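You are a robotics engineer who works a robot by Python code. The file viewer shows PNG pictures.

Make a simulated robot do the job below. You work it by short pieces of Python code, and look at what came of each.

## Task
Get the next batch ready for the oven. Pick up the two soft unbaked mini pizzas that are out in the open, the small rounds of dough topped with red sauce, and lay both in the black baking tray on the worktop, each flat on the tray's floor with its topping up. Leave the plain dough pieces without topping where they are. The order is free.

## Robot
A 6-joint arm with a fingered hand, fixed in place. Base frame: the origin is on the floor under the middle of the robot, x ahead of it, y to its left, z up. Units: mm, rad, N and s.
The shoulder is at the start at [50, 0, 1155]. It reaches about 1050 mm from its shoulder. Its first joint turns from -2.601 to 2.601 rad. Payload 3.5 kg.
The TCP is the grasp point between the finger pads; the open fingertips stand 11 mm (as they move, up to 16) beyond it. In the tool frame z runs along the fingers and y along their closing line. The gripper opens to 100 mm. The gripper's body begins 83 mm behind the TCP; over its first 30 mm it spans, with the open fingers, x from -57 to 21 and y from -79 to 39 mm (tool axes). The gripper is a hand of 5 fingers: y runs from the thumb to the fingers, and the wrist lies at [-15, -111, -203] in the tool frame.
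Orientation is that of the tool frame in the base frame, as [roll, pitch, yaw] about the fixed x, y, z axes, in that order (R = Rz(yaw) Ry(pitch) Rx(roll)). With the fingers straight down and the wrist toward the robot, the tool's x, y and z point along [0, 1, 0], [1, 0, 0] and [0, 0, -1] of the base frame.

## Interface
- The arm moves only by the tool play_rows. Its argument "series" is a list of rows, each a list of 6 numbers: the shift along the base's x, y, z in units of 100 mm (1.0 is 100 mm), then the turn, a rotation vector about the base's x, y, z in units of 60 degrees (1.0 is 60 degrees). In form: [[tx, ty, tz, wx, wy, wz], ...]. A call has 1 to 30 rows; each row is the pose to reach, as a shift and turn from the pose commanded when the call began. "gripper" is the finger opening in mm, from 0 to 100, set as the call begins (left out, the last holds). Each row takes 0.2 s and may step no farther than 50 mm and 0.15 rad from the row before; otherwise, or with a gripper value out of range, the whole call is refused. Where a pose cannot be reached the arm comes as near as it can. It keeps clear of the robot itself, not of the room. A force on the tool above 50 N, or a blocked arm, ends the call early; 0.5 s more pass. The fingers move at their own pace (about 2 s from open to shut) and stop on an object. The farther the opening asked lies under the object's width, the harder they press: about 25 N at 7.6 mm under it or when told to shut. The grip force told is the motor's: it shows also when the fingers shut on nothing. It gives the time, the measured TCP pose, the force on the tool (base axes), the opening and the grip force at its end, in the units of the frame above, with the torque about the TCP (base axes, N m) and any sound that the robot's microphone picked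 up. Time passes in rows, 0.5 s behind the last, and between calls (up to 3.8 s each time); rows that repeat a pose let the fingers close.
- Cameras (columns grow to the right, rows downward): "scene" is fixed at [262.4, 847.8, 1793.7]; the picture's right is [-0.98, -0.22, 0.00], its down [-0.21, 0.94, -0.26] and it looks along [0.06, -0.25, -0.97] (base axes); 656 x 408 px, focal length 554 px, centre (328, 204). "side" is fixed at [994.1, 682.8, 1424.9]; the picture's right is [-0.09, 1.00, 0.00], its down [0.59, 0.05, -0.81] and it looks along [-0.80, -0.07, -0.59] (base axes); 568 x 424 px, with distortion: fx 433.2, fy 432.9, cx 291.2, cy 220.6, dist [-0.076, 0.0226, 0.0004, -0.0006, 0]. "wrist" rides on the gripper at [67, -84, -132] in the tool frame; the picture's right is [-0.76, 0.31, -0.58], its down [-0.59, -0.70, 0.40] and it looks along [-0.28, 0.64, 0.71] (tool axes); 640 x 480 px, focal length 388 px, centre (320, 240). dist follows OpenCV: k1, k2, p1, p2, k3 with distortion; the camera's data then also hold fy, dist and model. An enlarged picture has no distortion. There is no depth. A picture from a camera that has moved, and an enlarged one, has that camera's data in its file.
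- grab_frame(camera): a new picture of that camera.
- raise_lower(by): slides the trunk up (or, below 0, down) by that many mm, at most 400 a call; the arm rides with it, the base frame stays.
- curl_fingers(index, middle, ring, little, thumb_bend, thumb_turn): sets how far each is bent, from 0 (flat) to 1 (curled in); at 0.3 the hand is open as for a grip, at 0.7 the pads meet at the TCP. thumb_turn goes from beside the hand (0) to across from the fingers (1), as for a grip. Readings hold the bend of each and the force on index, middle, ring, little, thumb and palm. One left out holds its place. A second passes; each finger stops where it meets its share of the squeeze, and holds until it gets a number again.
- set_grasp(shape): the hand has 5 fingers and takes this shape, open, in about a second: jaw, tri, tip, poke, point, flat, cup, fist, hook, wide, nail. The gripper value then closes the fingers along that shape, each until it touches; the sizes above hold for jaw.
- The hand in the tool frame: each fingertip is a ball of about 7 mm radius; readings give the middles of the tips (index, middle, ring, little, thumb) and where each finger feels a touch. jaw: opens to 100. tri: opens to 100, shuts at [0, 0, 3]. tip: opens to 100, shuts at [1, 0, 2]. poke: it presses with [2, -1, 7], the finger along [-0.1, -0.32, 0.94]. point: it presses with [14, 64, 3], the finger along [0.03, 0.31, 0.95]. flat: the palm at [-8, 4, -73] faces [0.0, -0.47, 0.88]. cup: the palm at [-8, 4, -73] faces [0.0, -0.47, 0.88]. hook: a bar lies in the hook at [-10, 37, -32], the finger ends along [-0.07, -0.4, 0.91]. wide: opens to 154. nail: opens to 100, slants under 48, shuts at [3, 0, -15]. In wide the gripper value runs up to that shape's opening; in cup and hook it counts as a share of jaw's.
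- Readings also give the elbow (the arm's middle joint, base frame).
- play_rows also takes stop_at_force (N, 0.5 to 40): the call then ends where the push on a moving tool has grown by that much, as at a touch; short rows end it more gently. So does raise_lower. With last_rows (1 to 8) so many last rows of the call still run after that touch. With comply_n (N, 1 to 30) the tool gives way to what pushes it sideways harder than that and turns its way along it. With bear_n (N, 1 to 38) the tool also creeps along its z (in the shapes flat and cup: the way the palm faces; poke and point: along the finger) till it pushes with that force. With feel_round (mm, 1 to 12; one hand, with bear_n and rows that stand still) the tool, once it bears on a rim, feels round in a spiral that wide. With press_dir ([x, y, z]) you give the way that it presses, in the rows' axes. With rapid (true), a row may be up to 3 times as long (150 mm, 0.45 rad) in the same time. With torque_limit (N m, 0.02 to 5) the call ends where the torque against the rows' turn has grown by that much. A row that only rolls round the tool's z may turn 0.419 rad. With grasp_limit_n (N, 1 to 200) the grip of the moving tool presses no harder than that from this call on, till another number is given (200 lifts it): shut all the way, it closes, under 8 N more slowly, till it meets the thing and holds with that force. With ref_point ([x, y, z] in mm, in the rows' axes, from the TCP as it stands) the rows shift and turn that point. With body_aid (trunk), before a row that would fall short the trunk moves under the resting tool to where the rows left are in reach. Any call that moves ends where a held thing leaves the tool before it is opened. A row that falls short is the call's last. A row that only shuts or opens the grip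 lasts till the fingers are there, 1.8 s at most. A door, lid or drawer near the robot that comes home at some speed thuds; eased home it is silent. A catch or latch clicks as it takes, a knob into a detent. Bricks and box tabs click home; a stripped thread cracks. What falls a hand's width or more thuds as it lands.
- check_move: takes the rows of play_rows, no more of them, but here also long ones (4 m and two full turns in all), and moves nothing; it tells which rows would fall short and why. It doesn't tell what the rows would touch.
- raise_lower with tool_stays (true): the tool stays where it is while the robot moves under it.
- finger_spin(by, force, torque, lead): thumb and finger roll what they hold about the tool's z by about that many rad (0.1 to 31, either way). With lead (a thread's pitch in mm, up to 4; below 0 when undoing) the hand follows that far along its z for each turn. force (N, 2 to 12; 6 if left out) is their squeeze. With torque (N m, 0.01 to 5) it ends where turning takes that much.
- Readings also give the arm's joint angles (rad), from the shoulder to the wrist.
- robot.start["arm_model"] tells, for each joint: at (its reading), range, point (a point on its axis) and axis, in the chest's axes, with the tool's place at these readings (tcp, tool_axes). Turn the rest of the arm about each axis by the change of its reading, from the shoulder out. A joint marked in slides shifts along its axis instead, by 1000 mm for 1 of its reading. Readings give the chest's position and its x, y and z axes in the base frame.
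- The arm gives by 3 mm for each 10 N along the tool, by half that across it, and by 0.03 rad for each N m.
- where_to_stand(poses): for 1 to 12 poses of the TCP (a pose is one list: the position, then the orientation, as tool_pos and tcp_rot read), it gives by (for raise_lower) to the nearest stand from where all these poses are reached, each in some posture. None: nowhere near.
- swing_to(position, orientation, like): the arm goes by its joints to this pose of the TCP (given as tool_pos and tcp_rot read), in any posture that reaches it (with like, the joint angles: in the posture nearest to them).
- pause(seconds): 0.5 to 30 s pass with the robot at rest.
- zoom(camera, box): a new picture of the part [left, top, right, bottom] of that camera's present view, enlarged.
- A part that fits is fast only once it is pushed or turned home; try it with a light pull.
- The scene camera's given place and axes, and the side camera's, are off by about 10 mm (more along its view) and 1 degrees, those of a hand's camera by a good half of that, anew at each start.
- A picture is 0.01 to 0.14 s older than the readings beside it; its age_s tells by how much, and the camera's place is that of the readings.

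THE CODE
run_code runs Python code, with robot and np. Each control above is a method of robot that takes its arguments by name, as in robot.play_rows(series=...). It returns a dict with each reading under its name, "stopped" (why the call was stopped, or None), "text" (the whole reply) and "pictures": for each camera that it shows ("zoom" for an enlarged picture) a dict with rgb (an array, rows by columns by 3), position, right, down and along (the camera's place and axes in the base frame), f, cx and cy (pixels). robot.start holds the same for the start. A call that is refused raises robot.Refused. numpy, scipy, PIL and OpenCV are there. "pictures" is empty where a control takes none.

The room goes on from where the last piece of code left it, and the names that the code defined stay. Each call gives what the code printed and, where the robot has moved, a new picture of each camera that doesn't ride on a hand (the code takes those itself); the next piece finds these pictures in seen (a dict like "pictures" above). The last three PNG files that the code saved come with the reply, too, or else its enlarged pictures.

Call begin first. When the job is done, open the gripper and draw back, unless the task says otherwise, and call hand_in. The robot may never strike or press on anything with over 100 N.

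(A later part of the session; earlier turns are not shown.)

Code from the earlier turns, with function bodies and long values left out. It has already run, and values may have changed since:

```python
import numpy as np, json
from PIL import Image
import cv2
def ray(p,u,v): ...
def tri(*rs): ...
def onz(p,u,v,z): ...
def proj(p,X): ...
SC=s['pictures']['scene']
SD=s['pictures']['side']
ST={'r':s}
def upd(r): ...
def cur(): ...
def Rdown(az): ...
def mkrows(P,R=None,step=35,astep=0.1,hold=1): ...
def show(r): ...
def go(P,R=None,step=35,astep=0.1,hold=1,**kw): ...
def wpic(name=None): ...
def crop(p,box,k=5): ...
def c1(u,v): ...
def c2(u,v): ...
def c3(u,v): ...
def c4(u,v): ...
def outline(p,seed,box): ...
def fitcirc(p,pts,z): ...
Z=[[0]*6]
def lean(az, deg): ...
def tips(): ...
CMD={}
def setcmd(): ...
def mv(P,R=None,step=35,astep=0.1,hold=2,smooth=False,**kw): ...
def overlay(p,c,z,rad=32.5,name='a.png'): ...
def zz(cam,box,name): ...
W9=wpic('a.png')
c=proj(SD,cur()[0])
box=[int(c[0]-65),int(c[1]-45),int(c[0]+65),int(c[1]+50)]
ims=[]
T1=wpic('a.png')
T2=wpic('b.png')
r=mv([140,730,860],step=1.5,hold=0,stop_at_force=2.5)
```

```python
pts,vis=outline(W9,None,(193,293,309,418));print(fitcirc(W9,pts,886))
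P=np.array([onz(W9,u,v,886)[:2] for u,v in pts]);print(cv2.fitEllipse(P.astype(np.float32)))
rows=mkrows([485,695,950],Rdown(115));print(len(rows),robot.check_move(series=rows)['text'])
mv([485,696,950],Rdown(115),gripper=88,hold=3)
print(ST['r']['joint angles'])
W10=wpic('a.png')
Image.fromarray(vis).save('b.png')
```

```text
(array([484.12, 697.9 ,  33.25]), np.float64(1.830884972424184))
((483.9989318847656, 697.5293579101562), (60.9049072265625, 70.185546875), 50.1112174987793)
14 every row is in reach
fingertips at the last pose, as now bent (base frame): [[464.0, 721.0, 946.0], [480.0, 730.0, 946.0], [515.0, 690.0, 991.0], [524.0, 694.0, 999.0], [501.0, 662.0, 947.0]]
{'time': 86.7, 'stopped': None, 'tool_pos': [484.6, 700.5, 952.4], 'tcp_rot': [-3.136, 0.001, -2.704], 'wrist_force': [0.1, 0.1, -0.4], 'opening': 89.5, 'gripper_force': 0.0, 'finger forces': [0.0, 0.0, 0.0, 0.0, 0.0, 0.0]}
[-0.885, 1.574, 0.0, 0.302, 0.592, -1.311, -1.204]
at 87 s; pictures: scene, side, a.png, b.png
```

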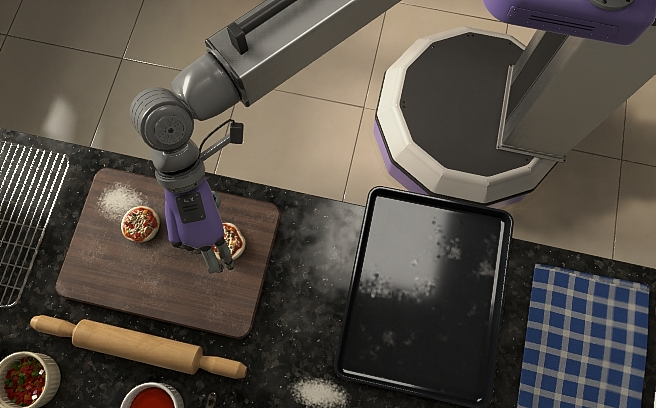

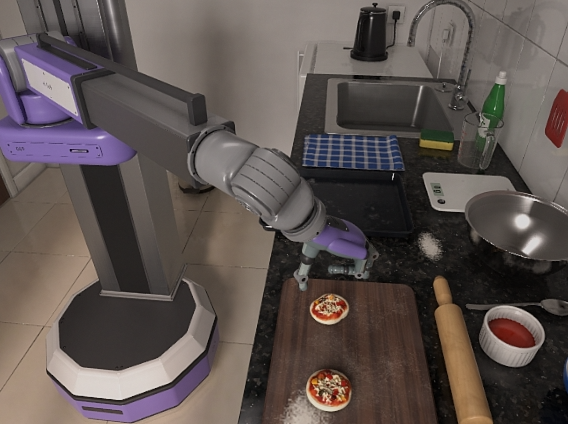

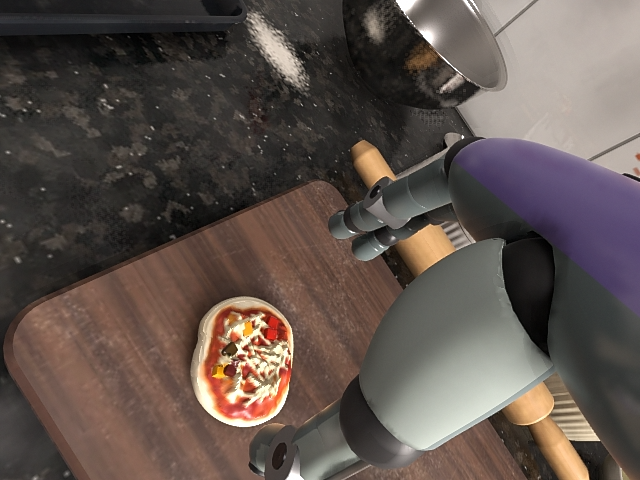

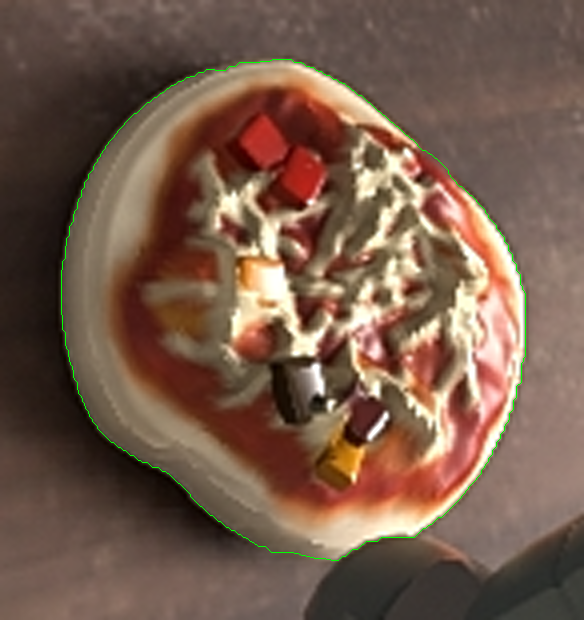

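```python
pts10,vis=outline(W10,None,(191,296,294,427))
for z in(880,883,886):
    for p,pt in((W9,pts),(W10,pts10)):
        P=np.array([onz(p,u,v,z)[:2] for u,v in pt]);print(z,np.round(np.hstack(cv2.fitEllipse(P.astype(np.float32))),1))
A=np.array([484.5,698.5])
mv([*A,915],Rdown(125),step=15)
mv([*A,897],step=6)
print(ST['r']['joint angles']);print(tips())
overlay(wpic(),A,877)
```

```text
880 [487.3 698.1  62.8  72.4  50.1]
880 [488.  698.3  62.1  72.2  41.8]
883 [485.6 697.8  61.9  71.3  50.1]
883 [487.5 696.8  61.2  71.1  41.8]
886 [484.  697.5  60.9  70.2  50.1]
886 [487.1 695.3  60.3  70.1  41.8]
{'time': 87.8, 'stopped': None, 'tool_pos': [484.5, 700.6, 915.2], 'tcp_rot': [-3.141, 0.0, -2.535], 'wrist_force': [0.3, 0.4, 0.5], 'opening': 89.5, 'gripper_force': 0.0, 'finger forces': [0.1, 0.0, 0.2, 0.0, 0.0, 0.0]}
{'time': 88.9, 'stopped': None, 'tool_pos': [484.6, 698.6, 899.5], 'tcp_rot': [-3.141, 0.0, -2.535], 'wrist_force': [0.1, -0.1, 0.5], 'opening': 89.5, 'gripper_force': 0.0, 'finger forces': [0.1, 0.0, 0.0, 0.0, 0.0, 0.0]}
[-0.878, 1.508, 0.0, 0.319, 0.635, -1.356, -1.393]
[[449.15 734.61 897.47]
 [462.88 744.99 895.37]
 [513.29 699.18 940.01]
 [521.42 704.83 948.51]
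 [513.85 656.09 896.23]]
at 89 s; pictures: scene, side, a.png
```

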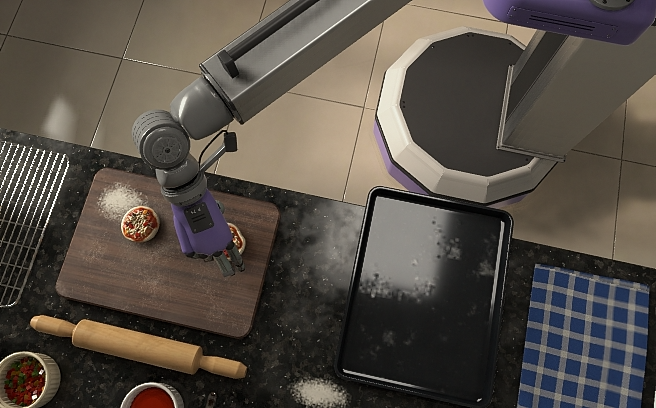

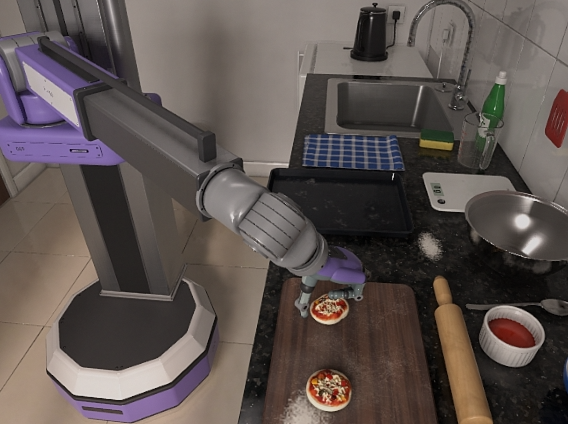

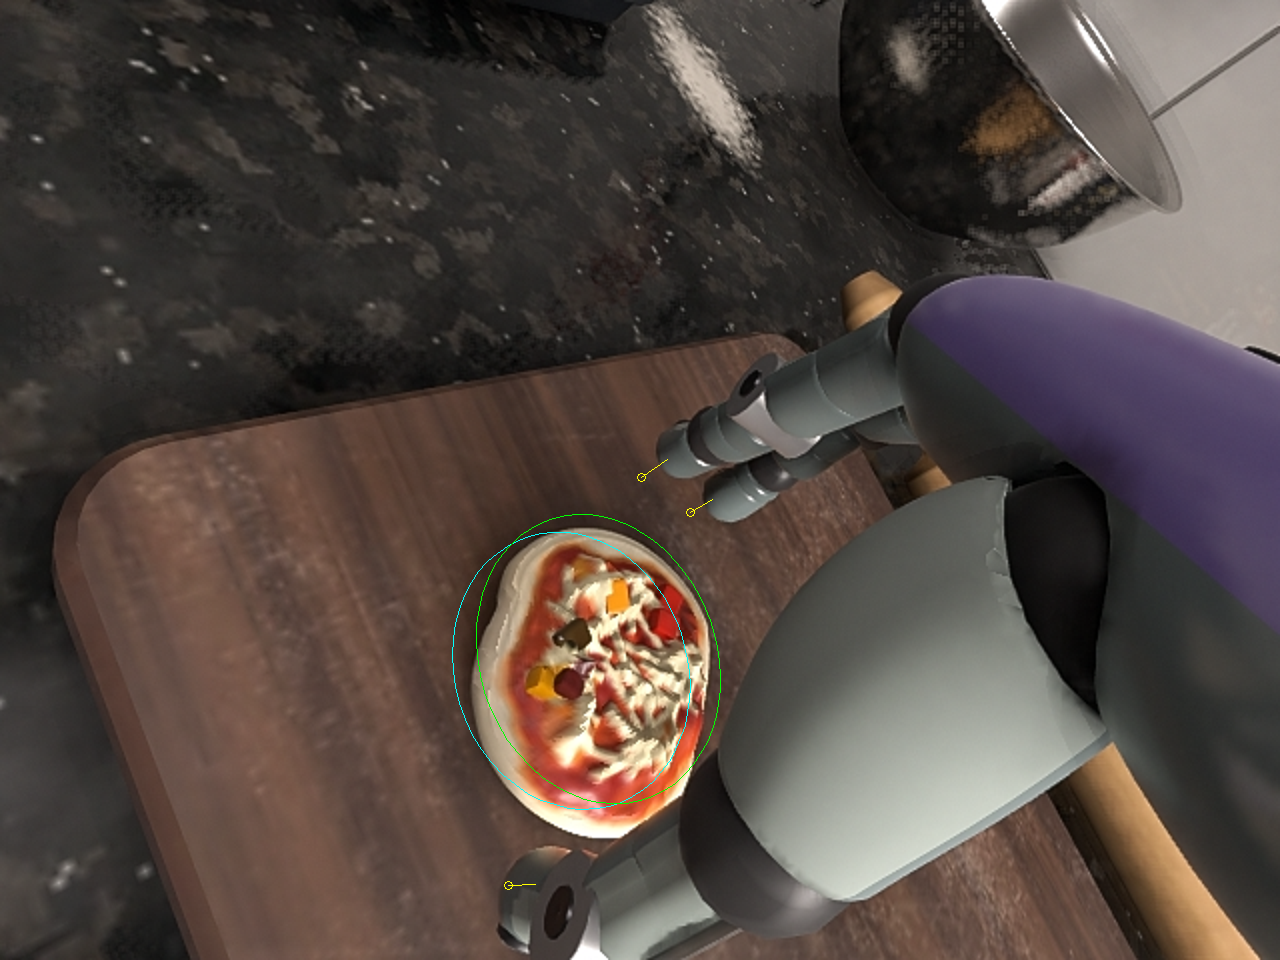

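```python
A=np.array([487.5,696.0])
mv([*A,897],step=6)
r=mv([*A,880],step=1.0,hold=0,stop_at_force=2.5)
print(r['text']);print(tips(),CMD['p'])
r=upd(robot.pause(seconds=0.5));print(r['mean force'],r['tool_pos'],r['finger forces'])
wpic('a.png');zz('side',[285,265,385,340],'b.png');
```

```text
{'time': 89.6, 'stopped': None, 'tool_pos': [486.3, 697.3, 898.5], 'tcp_rot': [-3.141, 0.0, -2.536], 'wrist_force': [-1.0, 0.3, 0.1], 'opening': 89.5, 'gripper_force': 0.0, 'finger forces': [0.0, 0.1, 0.0, 0.0, 0.0, 0.0]}
{'time': 92.8, 'stopped': "stopped in row 14: the force on the tool changed by as much as was asked; the commanded pose now lies on the row's line, as far along as the tool got", 'tool_pos': [486.2, 697.4, 886.8], 'tcp_rot': [-3.137, 0.0, -2.536], 'wrist_force': [0.7, 0.0, 0.7], 'opening': 89.0, 'gripper_force': 0.0, 'finger forces': [0.1, 0.1, 0.0, 0.0, 1.1, 0.0]}
stopped in row 14: the force on the tool changed by as much as was asked; the commanded pose now lies on the row's line, as far along as the tool got
time: 92.8
tool_pos: [486.2, 697.4, 886.8]
tcp_rot: [-3.137, 0.0, -2.536]
wrist_force: [0.7, 0.0, 0.7]
ft_torque: [-0.02, 0.0, 0.02]
opening: 89.0
gripper_force: 0.0
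shape: tri
bend: [0.35, 0.35, 0.94, 0.96, 0.34, 0.98]
finger forces: [0.1, 0.1, 0.0, 0.0, 1.1, 0.0]
fingertips: [[8.6, 49.8, 2.0], [-8.6, 50.5, 4.1], [-23.9, -15.9, -40.5], [-33.8, -15.9, -49.0], [0.2, -51.6, 3.3]]
touch: [-, -, -, -, [3.7, -56.9, 10.4]]
joint angles: [-0.874, 1.492, 0.0, 0.319, 0.635, -1.346, -1.403]
elbow: [497.8, 533.2, 1098.3]
joints allow a turn about the tool's z of: [2.618, 0.0]
trunk travel left (down, up): [-650.0, 60.0]
chest position: [1.4, 3.1, 1154.9]
chest axes: [[1.0, -0.0001, -0.0005], [0.0001, 1.0, -0.0021], [0.0005, 0.0021, 1.0]]
stopped in row 14: the force on the tool changed by as much as was asked; the commanded pose now lies on the row's line, as far along as the tool got
[[450.79 733.44 884.57]
 [464.53 743.8  882.47]
 [514.79 698.09 927.37]
 [522.91 703.75 935.87]
 [515.42 654.85 883.74]] [487.5 696.  886.8]
[0.46, -0.49, 1.46] [486.2, 697.3, 886.8] [0.0, 0.1, 0.0, 0.0, 1.2, 0.1]
at 93 s; pictures: scene, side, a.png, b.png
```

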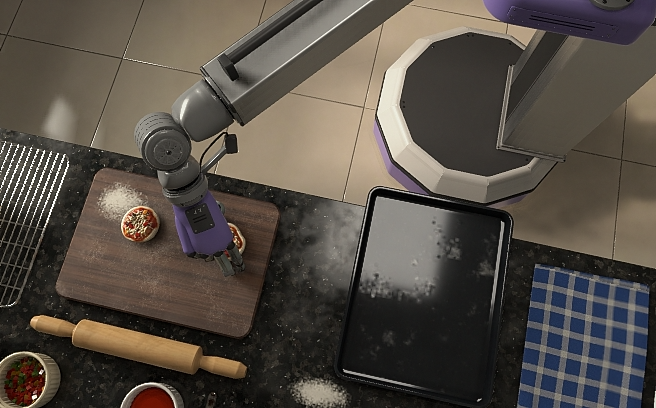

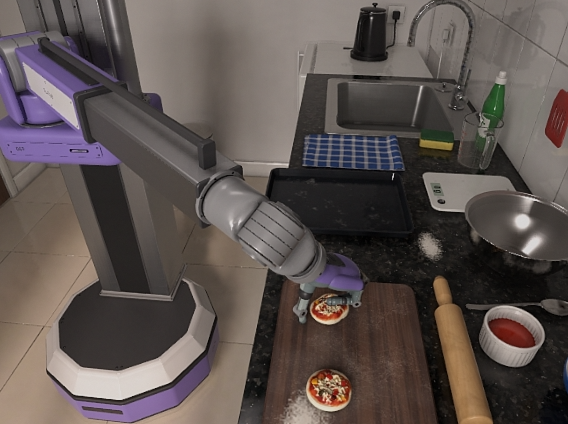

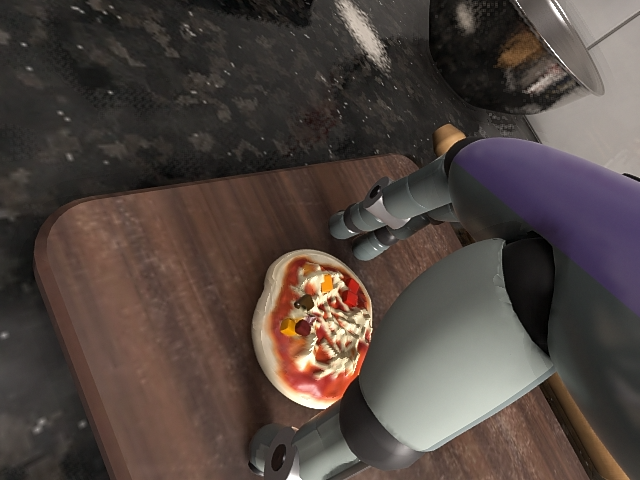

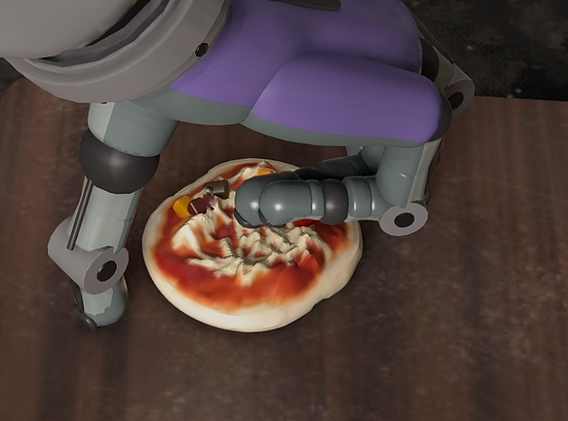

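```python
def st(r): print(r['time'],r['stopped'],'z',r['tool_pos'][2],'op',r['opening'],'gf',r['gripper_force'],r['finger forces'],r.get('mean force'),r['fingertips'][:2],r['fingertips'][4])
r=upd(robot.play_rows(series=Z*3,gripper=72,grasp_limit_n=3));st(r)
r=upd(robot.play_rows(series=Z*3,gripper=51,grasp_limit_n=2));st(r)
for i in range(3):
    r=upd(robot.pause(seconds=0.5));st(r)
zz('wrist',[200,230,440,410],'a.png');zz('side',[285,265,385,340],'b.png');
```

```text
94.9 stopped in row 3: the held thing left the tool; the commanded pose is now the measured one z 888.0 op 71.7 gf 3.1 [0.0, 0.2, 0.1, 0.0, 0.8, 0.0] [0.41, -0.25, 2.02] [[9.1, 41.2, 3.9], [-9.0, 44.0, 3.5]] [0.3, -43.1, 3.6]
96.1 None z 888.2 op 57.7 gf 1.8 [0.0, 0.3, 0.1, 0.0, 1.3, 0.0] [0.01, -0.16, 1.3] [[8.4, 30.4, 4.2], [-8.6, 38.3, 2.7]] [0.5, -39.1, 2.8]
96.6 None z 888.3 op 51.6 gf 2.2 [0.0, 0.2, 0.0, 0.0, 1.7, 0.0] [0.35, -0.51, 1.89] [[9.1, 27.0, 3.6], [-8.8, 35.3, 3.8]] [-0.7, -36.8, 3.2]
97.2 None z 888.5 op 46.0 gf 0.9 [0.0, 0.2, 0.0, 0.0, 1.9, 0.0] [0.47, -0.92, 2.5] [[8.3, 24.6, 3.9], [-8.7, 32.9, 4.1]] [0.2, -36.1, 3.4]
97.7 None z 888.5 op 42.8 gf 0.3 [0.1, 1.1, 0.0, 0.0, 0.7, 0.0] [0.79, -0.43, 2.38] [[8.6, 24.0, 3.6], [-8.6, 32.1, 3.6]] [-0.4, -35.2, 2.7]
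at 98 s; pictures: scene, side, a.png, b.png
```

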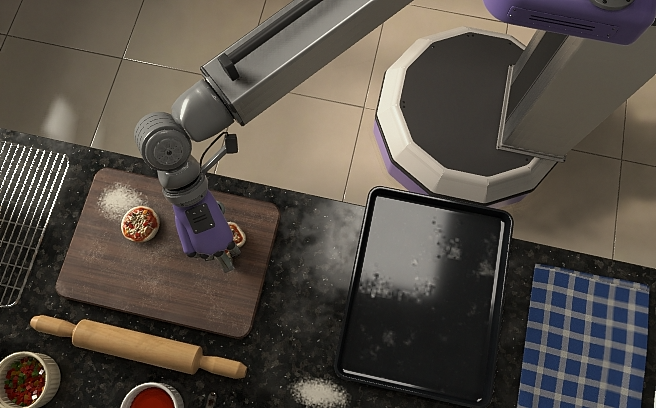

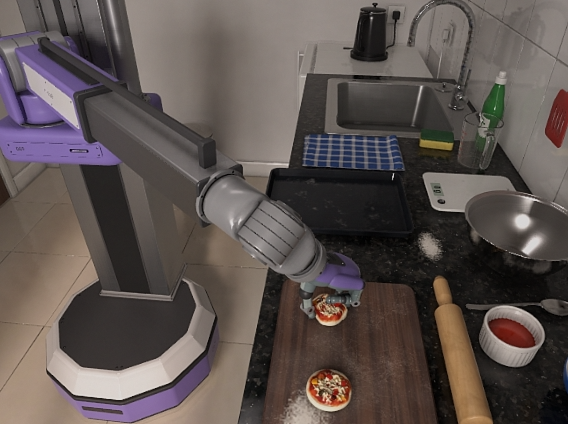

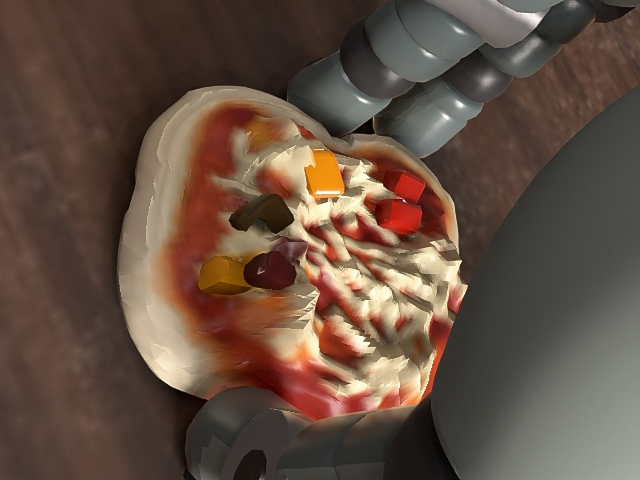

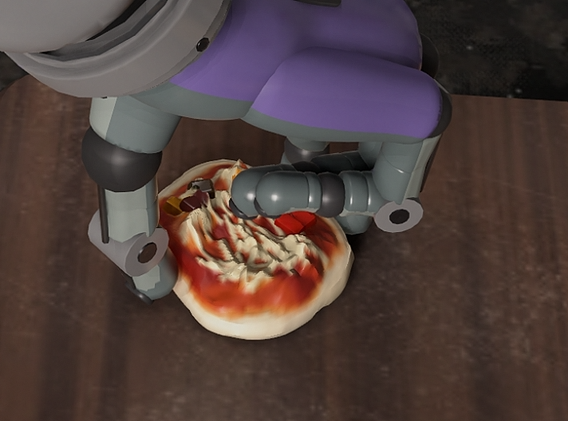

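```python
setcmd();print(CMD['p'])
r=upd(robot.pause(seconds=0.5));st(r)
r=mv(CMD['p']+[0,0,14],step=2,hold=2,gripper=46,grasp_limit_n=1.5);st(r)
zz('wrist',[200,230,440,410],'a.png');zz('side',[285,265,385,340],'b.png');
```

```text
[486.3 695.2 888.5]
98.3 None z 888.3 op 43.4 gf 0.5 [0.0, 1.7, 0.0, 0.0, 0.1, 0.1] [-0.05, -0.28, 1.77] [[8.8, 21.9, 3.7], [-7.8, 30.0, 3.6]] [-0.2, -33.2, 3.0]
{'time': 100.2, 'stopped': None, 'tool_pos': [487.5, 697.9, 902.9], 'tcp_rot': [-3.136, 0.0, -2.536], 'wrist_force': [-0.1, 0.1, 0.0], 'opening': 47.0, 'gripper_force': 0.0, 'finger forces': [0.1, 0.0, 0.1, 0.0, 0.0, 0.0]}
100.2 None z 902.9 op 47.0 gf 0.0 [0.1, 0.0, 0.1, 0.0, 0.0, 0.0] [0.07, 0.06, -0.29] [[7.9, 29.9, 4.4], [-9.7, 30.4, 4.8]] [0.7, -30.7, 3.2]
at 100 s; pictures: scene, side, a.png, b.png
```

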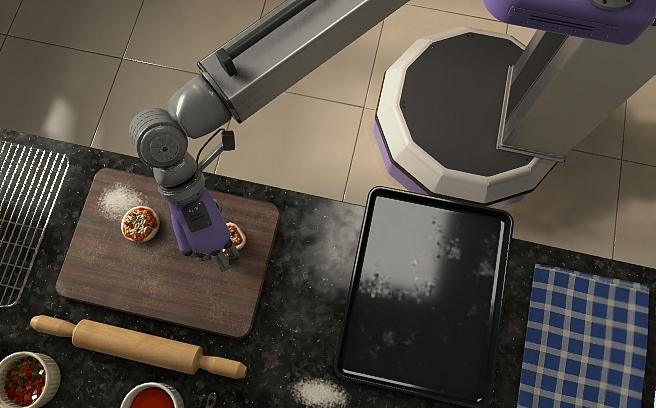

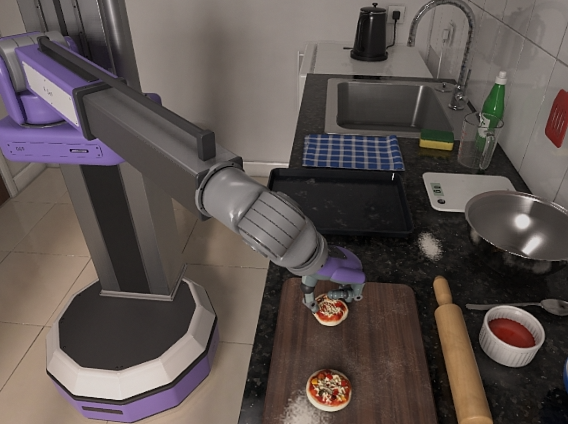

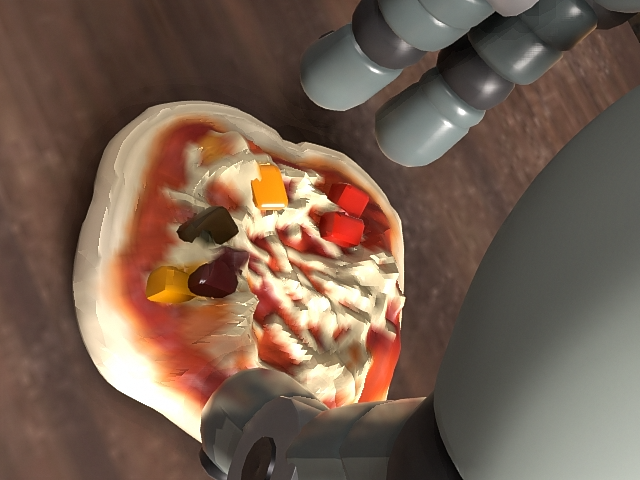

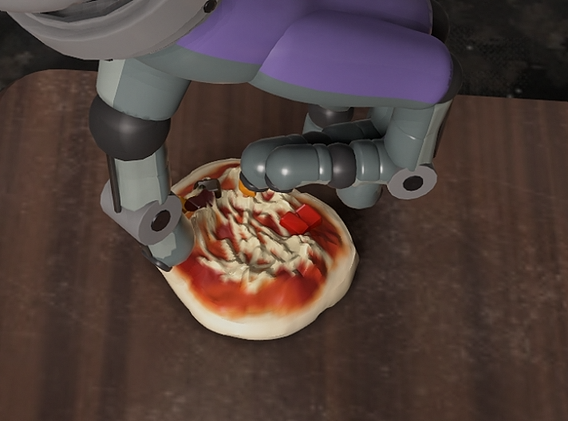

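```python
mv([487.5,696,955],step=15)
r=upd(robot.play_rows(series=Z*2,gripper=88,grasp_limit_n=8))
W11=wpic('a.png')
zz('wrist',[150,270,390,450],'b.png')
for b_ in(0.35,0.42,0.48,0.52,0.55,0.58):
    r=upd(robot.curl_fingers(index=b_,middle=b_,thumb_bend=b_));print(b_,r['opening'],r['bend'],r['fingertips'][:2],r['fingertips'][4],r['gripper_force'],r['shape'])
r=upd(robot.pause(seconds=1));st(r)
zz('side',[285,265,385,340],'w.png');
```

```text
{'time': 101.5, 'stopped': None, 'tool_pos': [488.6, 697.8, 956.6], 'tcp_rot': [-3.136, 0.0, -2.536], 'wrist_force': [0.0, -0.4, 0.8], 'opening': 47.0, 'gripper_force': 0.0, 'finger forces': [0.0, 0.0, 0.1, 0.0, 0.0, 0.0]}
0.35 88.2 [0.35, 0.35, 0.93, 0.96, 0.35, 0.99] [[6.0, 51.0, 1.2], [-11.2, 50.5, 5.1]] [0.4, -52.3, 2.2] 0.0 fingers
0.42 70.7 [0.42, 0.42, 0.93, 0.96, 0.41, 0.98] [[5.8, 41.1, 3.2], [-11.2, 41.7, 4.2]] [0.8, -43.1, 4.1] 0.0 fingers
0.48 62.7 [0.42, 0.48, 0.93, 0.96, 0.46, 0.98] [[5.6, 42.2, 4.0], [-11.3, 34.4, 3.6]] [1.5, -36.0, 2.8] 0.0 fingers
0.52 54.5 [0.44, 0.52, 0.93, 0.96, 0.49, 0.99] [[7.6, 39.5, 3.9], [-11.5, 30.3, 3.9]] [3.4, -30.3, 3.3] 0.1 fingers
0.55 38.8 [0.54, 0.55, 0.93, 0.96, 0.55, 0.99] [[5.9, 27.7, 4.1], [-11.6, 25.6, 4.2]] [3.5, -26.8, 3.0] 0.1 fingers
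0.58 33.8 [0.56, 0.57, 0.93, 0.96, 0.56, 0.99] [[6.3, 23.9, 3.7], [-11.3, 23.6, 4.0]] [2.9, -25.8, 3.1] 0.0 fingers
110.0 None z 956.5 op 33.8 gf 0.0 [0.1, 0.1, 0.0, 0.0, 0.0, 0.0] [0.01, -0.28, 0.1] [[6.3, 23.9, 3.7], [-11.3, 23.6, 4.0]] [2.9, -25.8, 3.1]
at 110 s; pictures: scene, side, a.png, b.png, w.png
```

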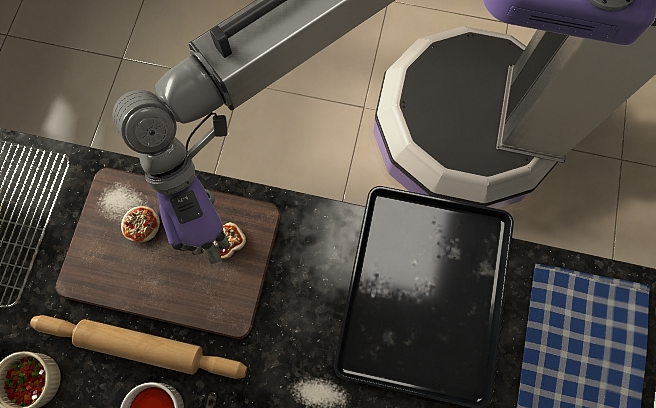

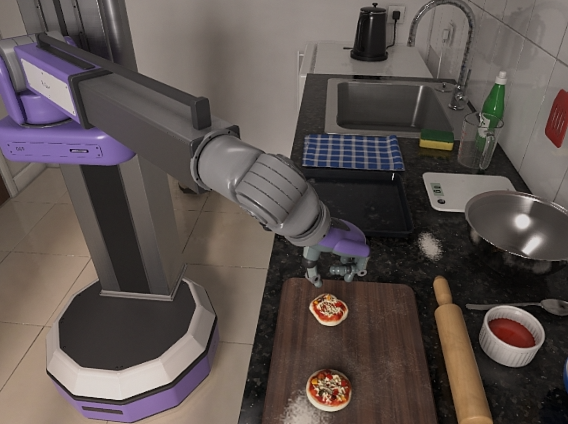

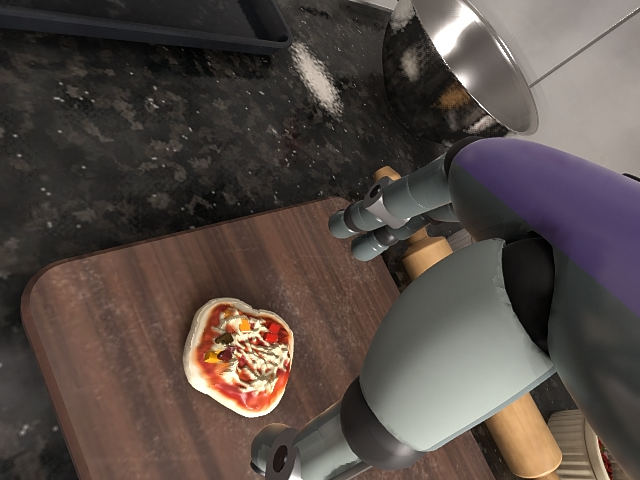

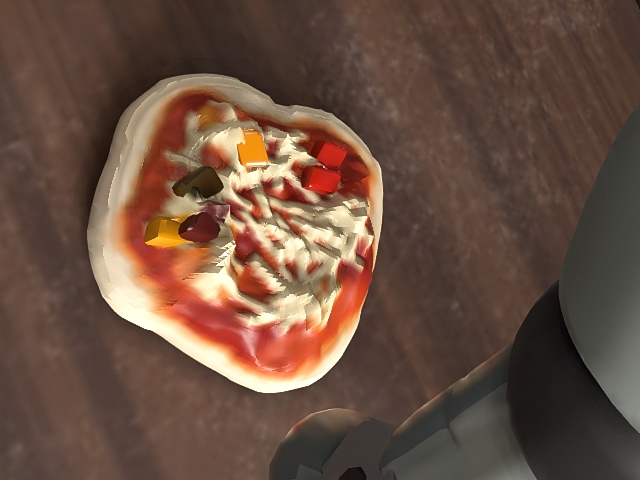

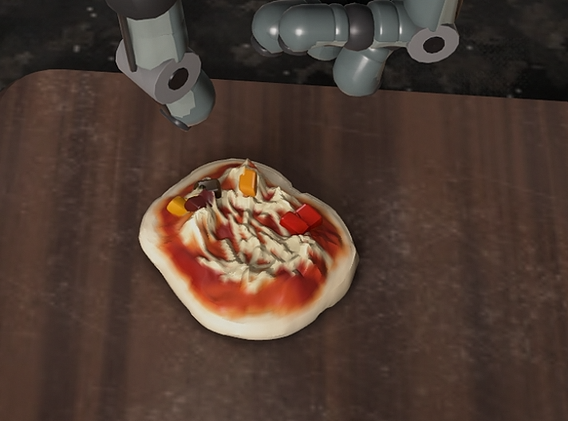

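```python
def cf(b_,t=None):
    r=upd(robot.curl_fingers(index=b_,middle=b_,thumb_bend=b_ if t is None else t));print(b_,r['time'],r['opening'],r['bend'],r['fingertips'][:2],r['fingertips'][4],r['gripper_force'],r['finger forces']);return r
for lim in(200,8):
    r=upd(robot.play_rows(series=Z*1,grasp_limit_n=lim))
    for b_ in(0.36,0.52,0.36,0.54,0.57):
        cf(b_)
    r=upd(robot.pause(seconds=1));st(r)
r=upd(robot.set_grasp(shape='tri'))
pts11,vis=outline(W11,None,(183,297,294,417))
P=np.array([onz(W11,u,v,883)[:2] for u,v in pts11]);print(np.round(np.hstack(cv2.fitEllipse(P.astype(np.float32))),1))
def topview(p,c,z=884,k=8,h=55):
    g=np.arange(-h*k,h*k)/k
    X,Y=np.meshgrid(c[0]+g,c[1]-g)
    D=np.stack([X,Y,np.full_like(X,z)],-1)-p['position']
    zc=D@p['along'];u=p['cx']+p['f']*(D@p['right'])/zc;v=p['cy']+p['f']*(D@p['down'])/zc
    im=cv2.remap(p['rgb'],u.astype(np.float32),v.astype(np.float32),cv2.INTER_CUBIC).copy()
    for i in range(-50,51,10):
        col=(0,255,0) if i==0 else (90,90,160)
        cv2.line(im,((i+h)*k,0),((i+h)*k,2*h*k),col,1);cv2.line(im,(0,(i+h)*k),(2*h*k,(i+h)*k),col,1)
    return im
Image.fromarray(topview(W11,A,883)).save('a.png')
```

```text
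0.36 111.3 84.3 [0.36, 0.36, 0.93, 0.96, 0.37, 0.98] [[5.7, 49.0, 1.1], [-11.0, 49.3, 4.3]] [0.1, -49.6, 3.2] 0.0 [0.0, 0.1, 0.1, 0.0, 0.1, 0.0]
0.52 112.4 46.4 [0.52, 0.52, 0.93, 0.96, 0.49, 0.98] [[5.9, 29.7, 3.9], [-11.1, 29.6, 3.2]] [3.9, -30.6, 2.6] 0.1 [0.0, 0.0, 0.1, 0.0, 0.1, 0.0]
0.36 113.3 83.7 [0.37, 0.36, 0.93, 0.96, 0.36, 0.98] [[6.5, 47.6, 2.2], [-11.6, 49.2, 4.2]] [-0.7, -49.6, 3.1] 0.0 [0.0, 0.0, 0.0, 0.0, 0.0, 0.1]
0.54 114.4 40.5 [0.55, 0.54, 0.93, 0.96, 0.52, 0.99] [[6.2, 26.5, 4.2], [-10.6, 27.2, 4.3]] [2.6, -29.1, 4.4] 0.1 [0.0, 0.0, 0.0, 0.1, 0.0, 0.0]
0.57 115.3 35.7 [0.56, 0.56, 0.93, 0.96, 0.56, 0.99] [[5.9, 25.3, 4.4], [-11.1, 24.1, 4.0]] [3.2, -25.7, 3.2] 0.1 [0.1, 0.0, 0.1, 0.0, 0.0, 0.0]
116.3 None z 956.5 op 35.7 gf 0.1 [0.0, 0.0, 0.0, 0.0, 0.1, 0.0] [0.11, 0.27, 0.08] [[5.9, 25.3, 4.4], [-11.1, 24.1, 4.0]] [3.2, -25.7, 3.2]
0.36 117.9 74.2 [0.39, 0.42, 0.93, 0.96, 0.42, 0.99] [[6.1, 44.9, 2.8], [-10.7, 41.6, 4.6]] [0.8, -44.8, 3.6] 0.0 [0.0, 0.0, 0.0, 0.0, 0.1, 0.1]
0.52 119.3 62.5 [0.44, 0.52, 0.93, 0.96, 0.45, 0.99] [[6.2, 37.5, 3.6], [-10.5, 30.0, 4.4]] [0.2, -39.7, 3.2] 0.0 [0.0, 0.0, 0.0, 0.0, 0.1, 0.0]
0.36 120.6 84.0 [0.36, 0.37, 0.93, 0.96, 0.36, 0.98] [[6.2, 48.9, 2.2], [-10.1, 48.6, 4.2]] [0.0, -51.0, 2.5] 0.1 [0.0, 0.0, 0.1, 0.1, 0.0, 0.0]
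0.54 121.9 54.9 [0.52, 0.5, 0.93, 0.96, 0.43, 0.99] [[6.0, 29.0, 4.0], [-10.6, 31.3, 4.0]] [2.1, -40.1, 5.0] 0.1 [0.0, 0.0, 0.0, 0.0, 0.0, 0.1]
0.57 122.9 36.2 [0.56, 0.56, 0.93, 0.96, 0.56, 0.99] [[6.5, 25.3, 3.6], [-10.7, 25.2, 4.0]] [3.0, -26.4, 2.9] 0.0 [0.0, 0.1, 0.0, 0.1, 0.1, 0.0]
123.9 None z 956.5 op 35.7 gf 0.0 [0.0, 0.0, 0.0, 0.0, 0.1, 0.1] [0.07, 0.07, 0.02] [[6.5, 25.3, 3.6], [-10.7, 25.2, 4.0]] [3.0, -26.4, 2.9]
[491.  695.4  61.5  67.9 128. ]
at 125 s; pictures: scene, side, a.png
```

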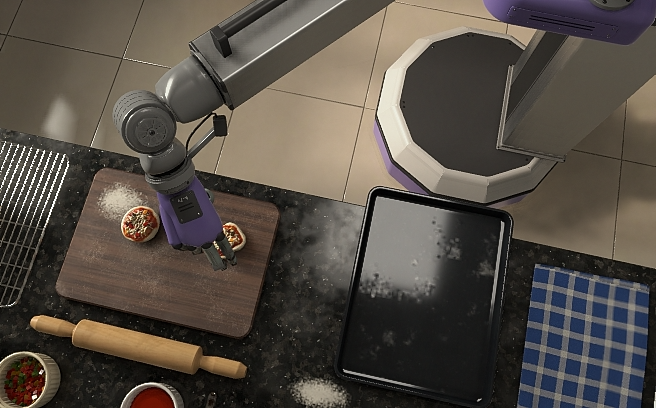

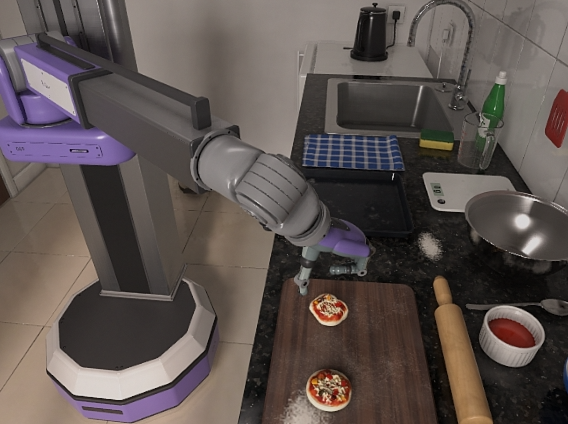

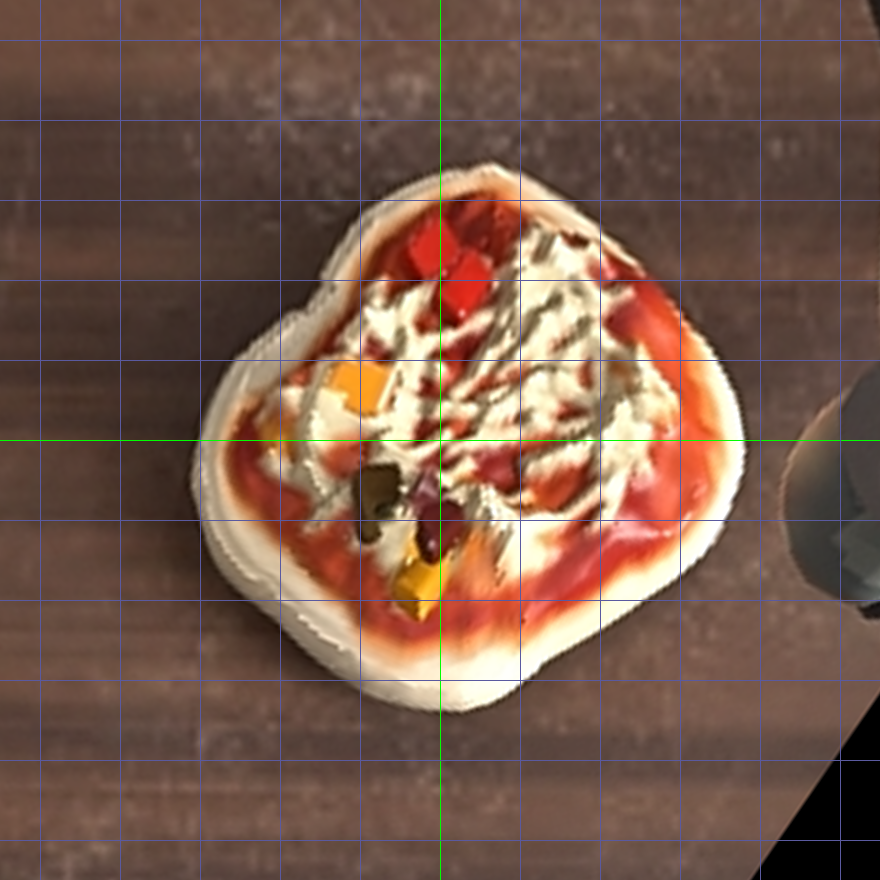

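```python
r=upd(robot.play_rows(series=Z*1,grasp_limit_n=200))
cf(0.35)
A=np.array([490.5,696.0])
mv([*A,920],Rdown(91),step=15)
mv([*A,898],step=6,hold=3)
p=wpic();overlay(p,A,877)
Image.fromarray(topview(p,A,884)).save('b.png')
print(tips())
```

```text
0.35 126.3 87.4 [0.35, 0.35, 0.93, 0.96, 0.35, 0.98] [[6.3, 49.9, 2.2], [-10.9, 51.3, 3.9]] [1.2, -52.5, 3.0] 0.0 [0.0, 0.0, 0.0, 0.0, 0.0, 0.0]
{'time': 128.0, 'stopped': None, 'tool_pos': [490.6, 696.6, 921.4], 'tcp_rot': [3.133, 0.0, -3.122], 'wrist_force': [0.1, -0.1, 0.1], 'opening': 87.4, 'gripper_force': 0.0, 'finger forces': [0.0, 0.0, 0.0, 0.0, 0.0, 0.0]}
{'time': 129.5, 'stopped': None, 'tool_pos': [489.8, 697.9, 898.1], 'tcp_rot': [3.133, 0.001, -3.12], 'wrist_force': [-0.2, 0.0, -0.4], 'opening': 87.4, 'gripper_force': 0.0, 'finger forces': [0.0, 0.0, 0.1, 0.0, 0.0, 0.1]}
[[482.43 747.67 896.32]
 [499.59 749.46 894.65]
 [513.5  682.25 939.49]
 [522.21 681.78 946.19]
 [489.74 645.41 894.65]]
at 130 s; pictures: scene, side, a.png, b.png
```

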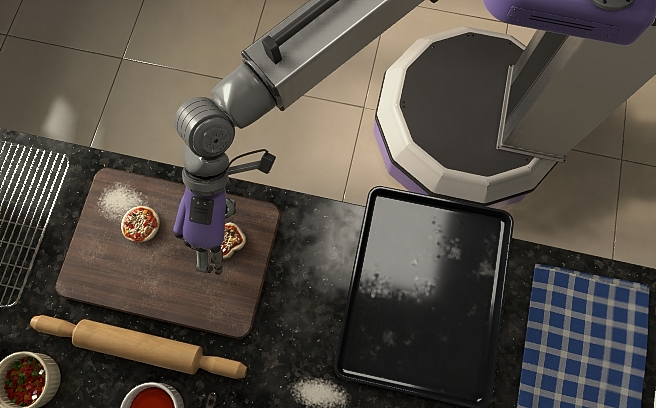

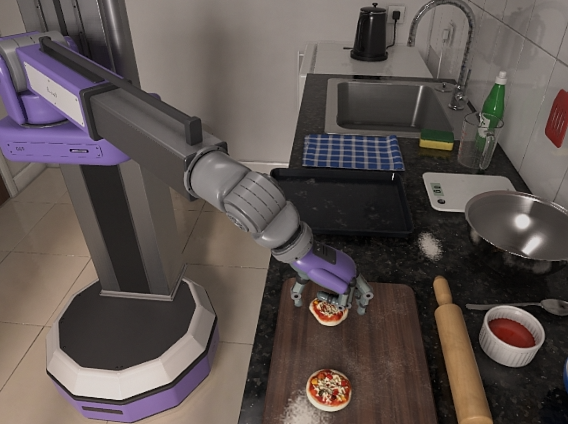

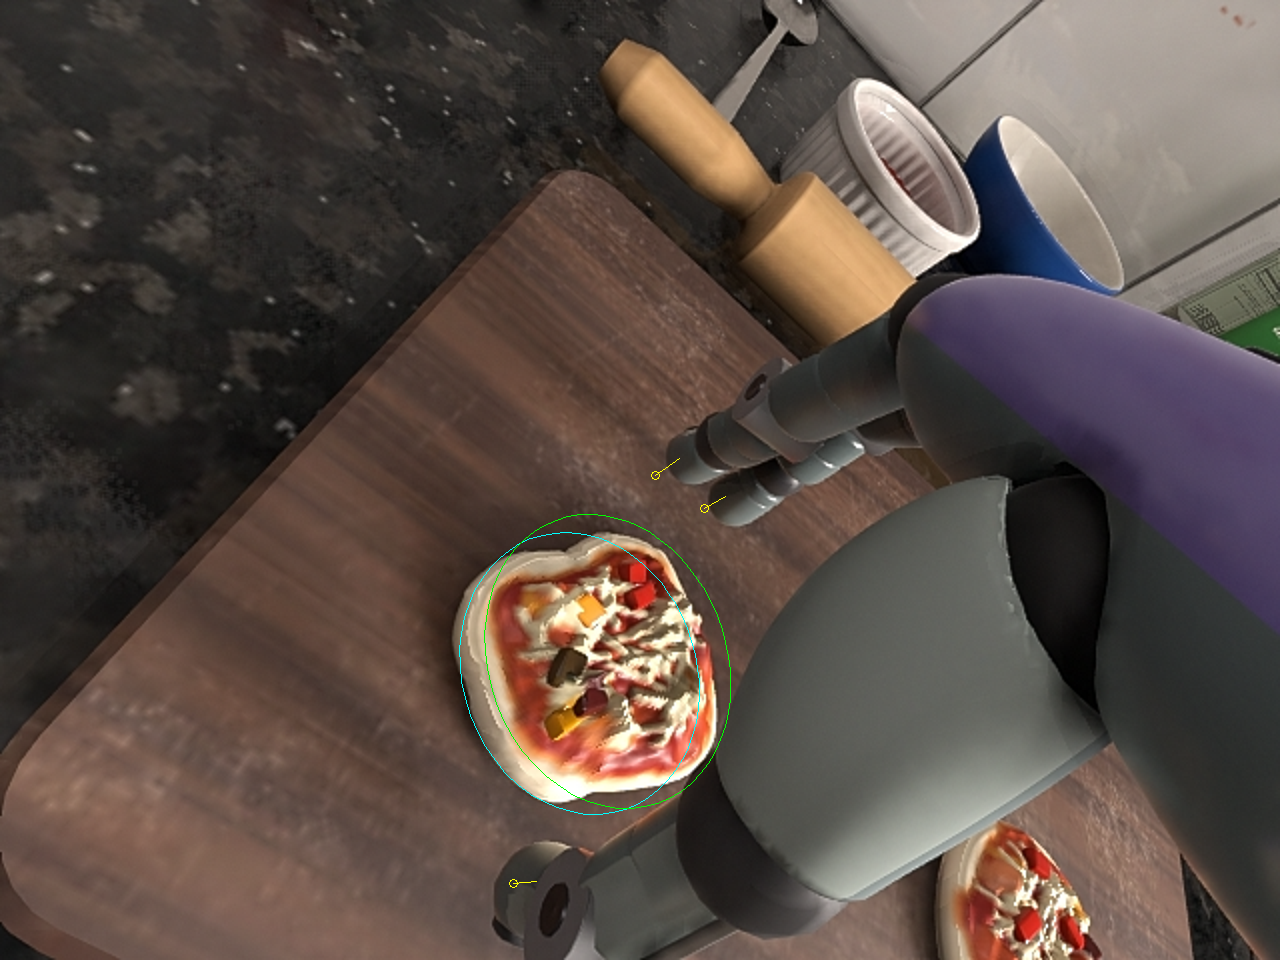

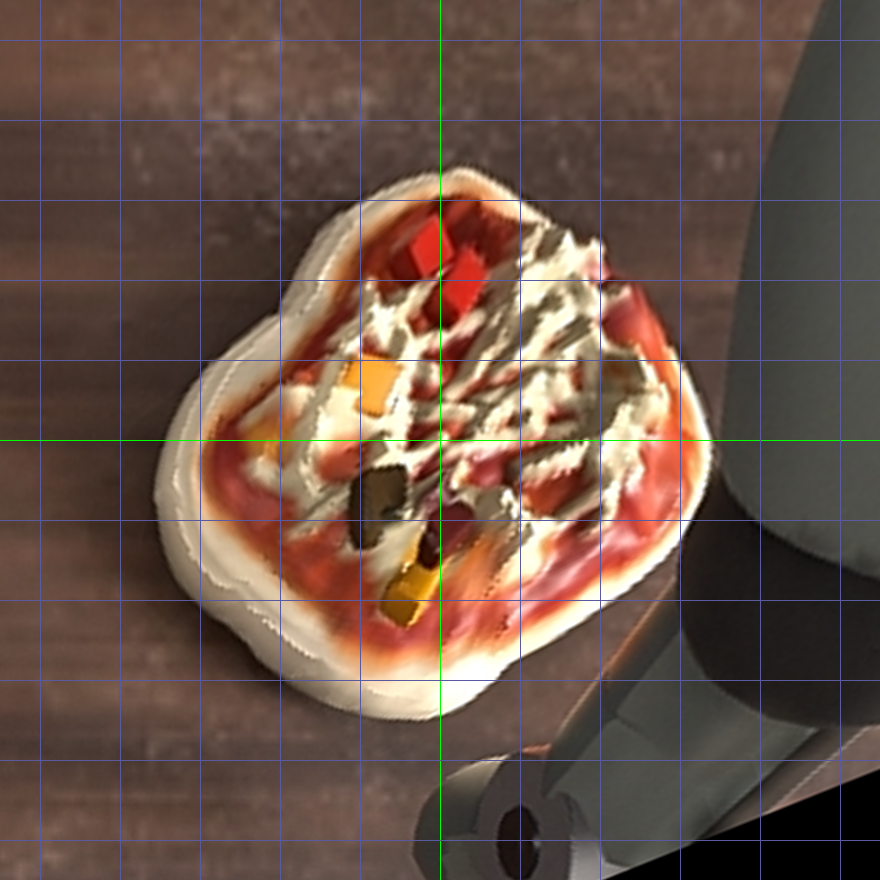

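```python
r=mv([A[0],A[1]-1,880],step=1.0,hold=0,stop_at_force=2.0)
print(tips(),CMD['p'])
r=cf(0.52);print(r['tool_pos'],r['wrist_force'])
Image.fromarray(robot.zoom(camera='wrist',box=[200,230,440,410])['pictures']['zoom']['rgb']).save('w.png')
r=mv(CMD['p']+[0,0,22],step=3,hold=2);st(r)
zz('wrist',[200,230,440,410],'a.png');zz('side',[285,255,385,330],'b.png');
```

```text
{'time': 132.5, 'stopped': "stopped in row 13: the force on the tool changed by as much as was asked; the commanded pose now lies on the row's line, as far along as the tool got", 'tool_pos': [490.1, 697.1, 887.8], 'tcp_rot': [3.137, 0.0, -3.122], 'wrist_force': [0.4, 0.0, 0.9], 'opening': 87.3, 'gripper_force': 0.7, 'finger forces': [0.1, 0.0, 0.0, 0.1, 0.7, 0.0]}
stopped in row 13: the force on the tool changed by as much as was asked; the commanded pose now lies on the row's line, as far along as the tool got
[[482.82 746.88 885.83]
 [499.99 748.62 884.14]
 [513.81 681.57 929.23]
 [522.52 681.11 935.92]
 [489.93 644.6  884.56]] [490.5  695.44 887.89]
0.52 133.9 55.6 [0.51, 0.51, 0.93, 0.96, 0.51, 0.99] [[5.7, 29.9, 4.1], [-11.3, 29.8, 3.4]] [0.7, -40.6, 5.3] 2.4 [0.0, 0.1, 0.0, 0.0, 3.8, 0.0]
[489.1, 696.6, 889.6] [-0.3, -1.4, 3.5]
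{'time': 136.0, 'stopped': None, 'tool_pos': [491.1, 697.3, 908.5], 'tcp_rot': [3.134, 0.001, -3.123], 'wrist_force': [0.4, 0.0, -0.3], 'opening': 46.0, 'gripper_force': 0.1, 'finger forces': [0.0, 0.0, 0.0, 0.0, 0.1, 0.0]}
136.0 None z 908.5 op 46.0 gf 0.1 [0.0, 0.0, 0.0, 0.0, 0.1, 0.0] [0.22, -0.27, 0.06] [[5.7, 29.9, 4.1], [-11.3, 29.8, 3.4]] [3.4, -31.1, 3.0]
at 136 s; pictures: scene, side, w.png, a.png, b.png
```

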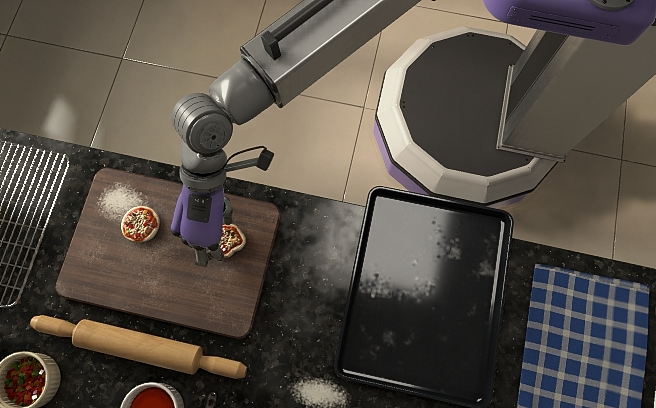

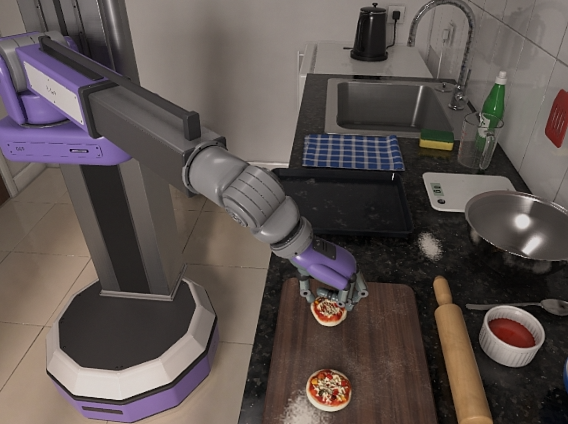

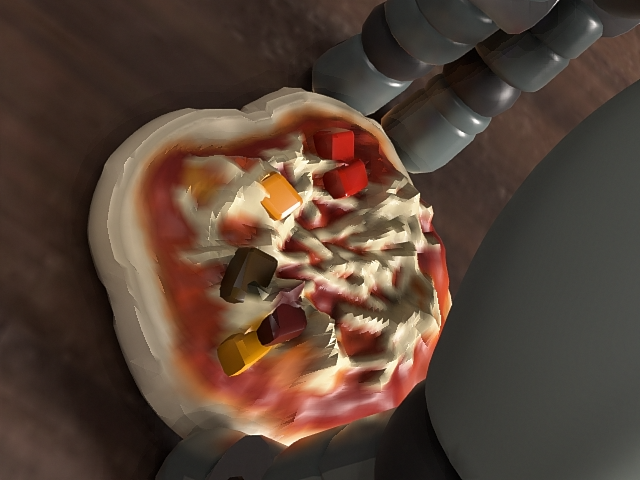

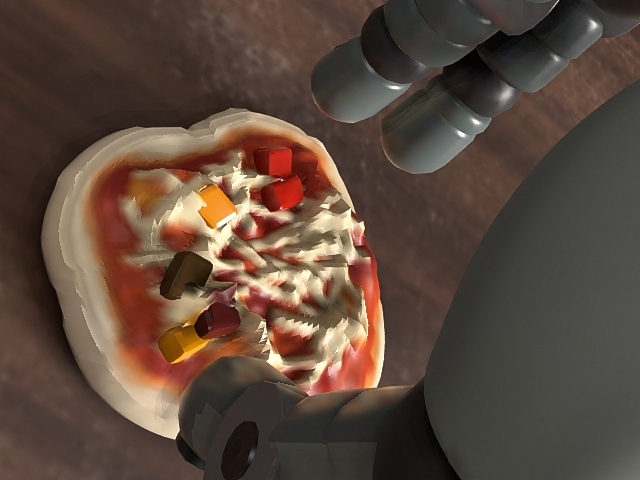

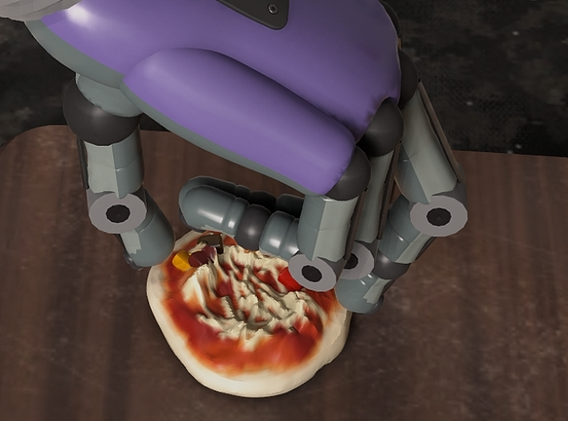

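```python
mv(CMD['p']+[0,0,8],step=8,hold=1)
cf(0.35)
p=wpic();Image.fromarray(topview(p,A,884)).save('b.png')
zz('side',[285,265,385,340],'a.png');
```

```text
{'time': 136.6, 'stopped': None, 'tool_pos': [492.2, 698.4, 917.9], 'tcp_rot': [3.134, 0.001, -3.123], 'wrist_force': [0.4, -0.4, -0.2], 'opening': 46.0, 'gripper_force': 0.0, 'finger forces': [0.0, 0.1, 0.1, 0.0, 0.1, 0.1]}
0.35 137.5 87.1 [0.35, 0.35, 0.93, 0.96, 0.33, 0.98] [[6.8, 49.1, 1.9], [-10.8, 50.9, 4.5]] [0.3, -52.2, 2.7] 0.0 [0.0, 0.0, 0.1, 0.0, 0.1, 0.0]
at 138 s; pictures: scene, side, b.png, a.png
```

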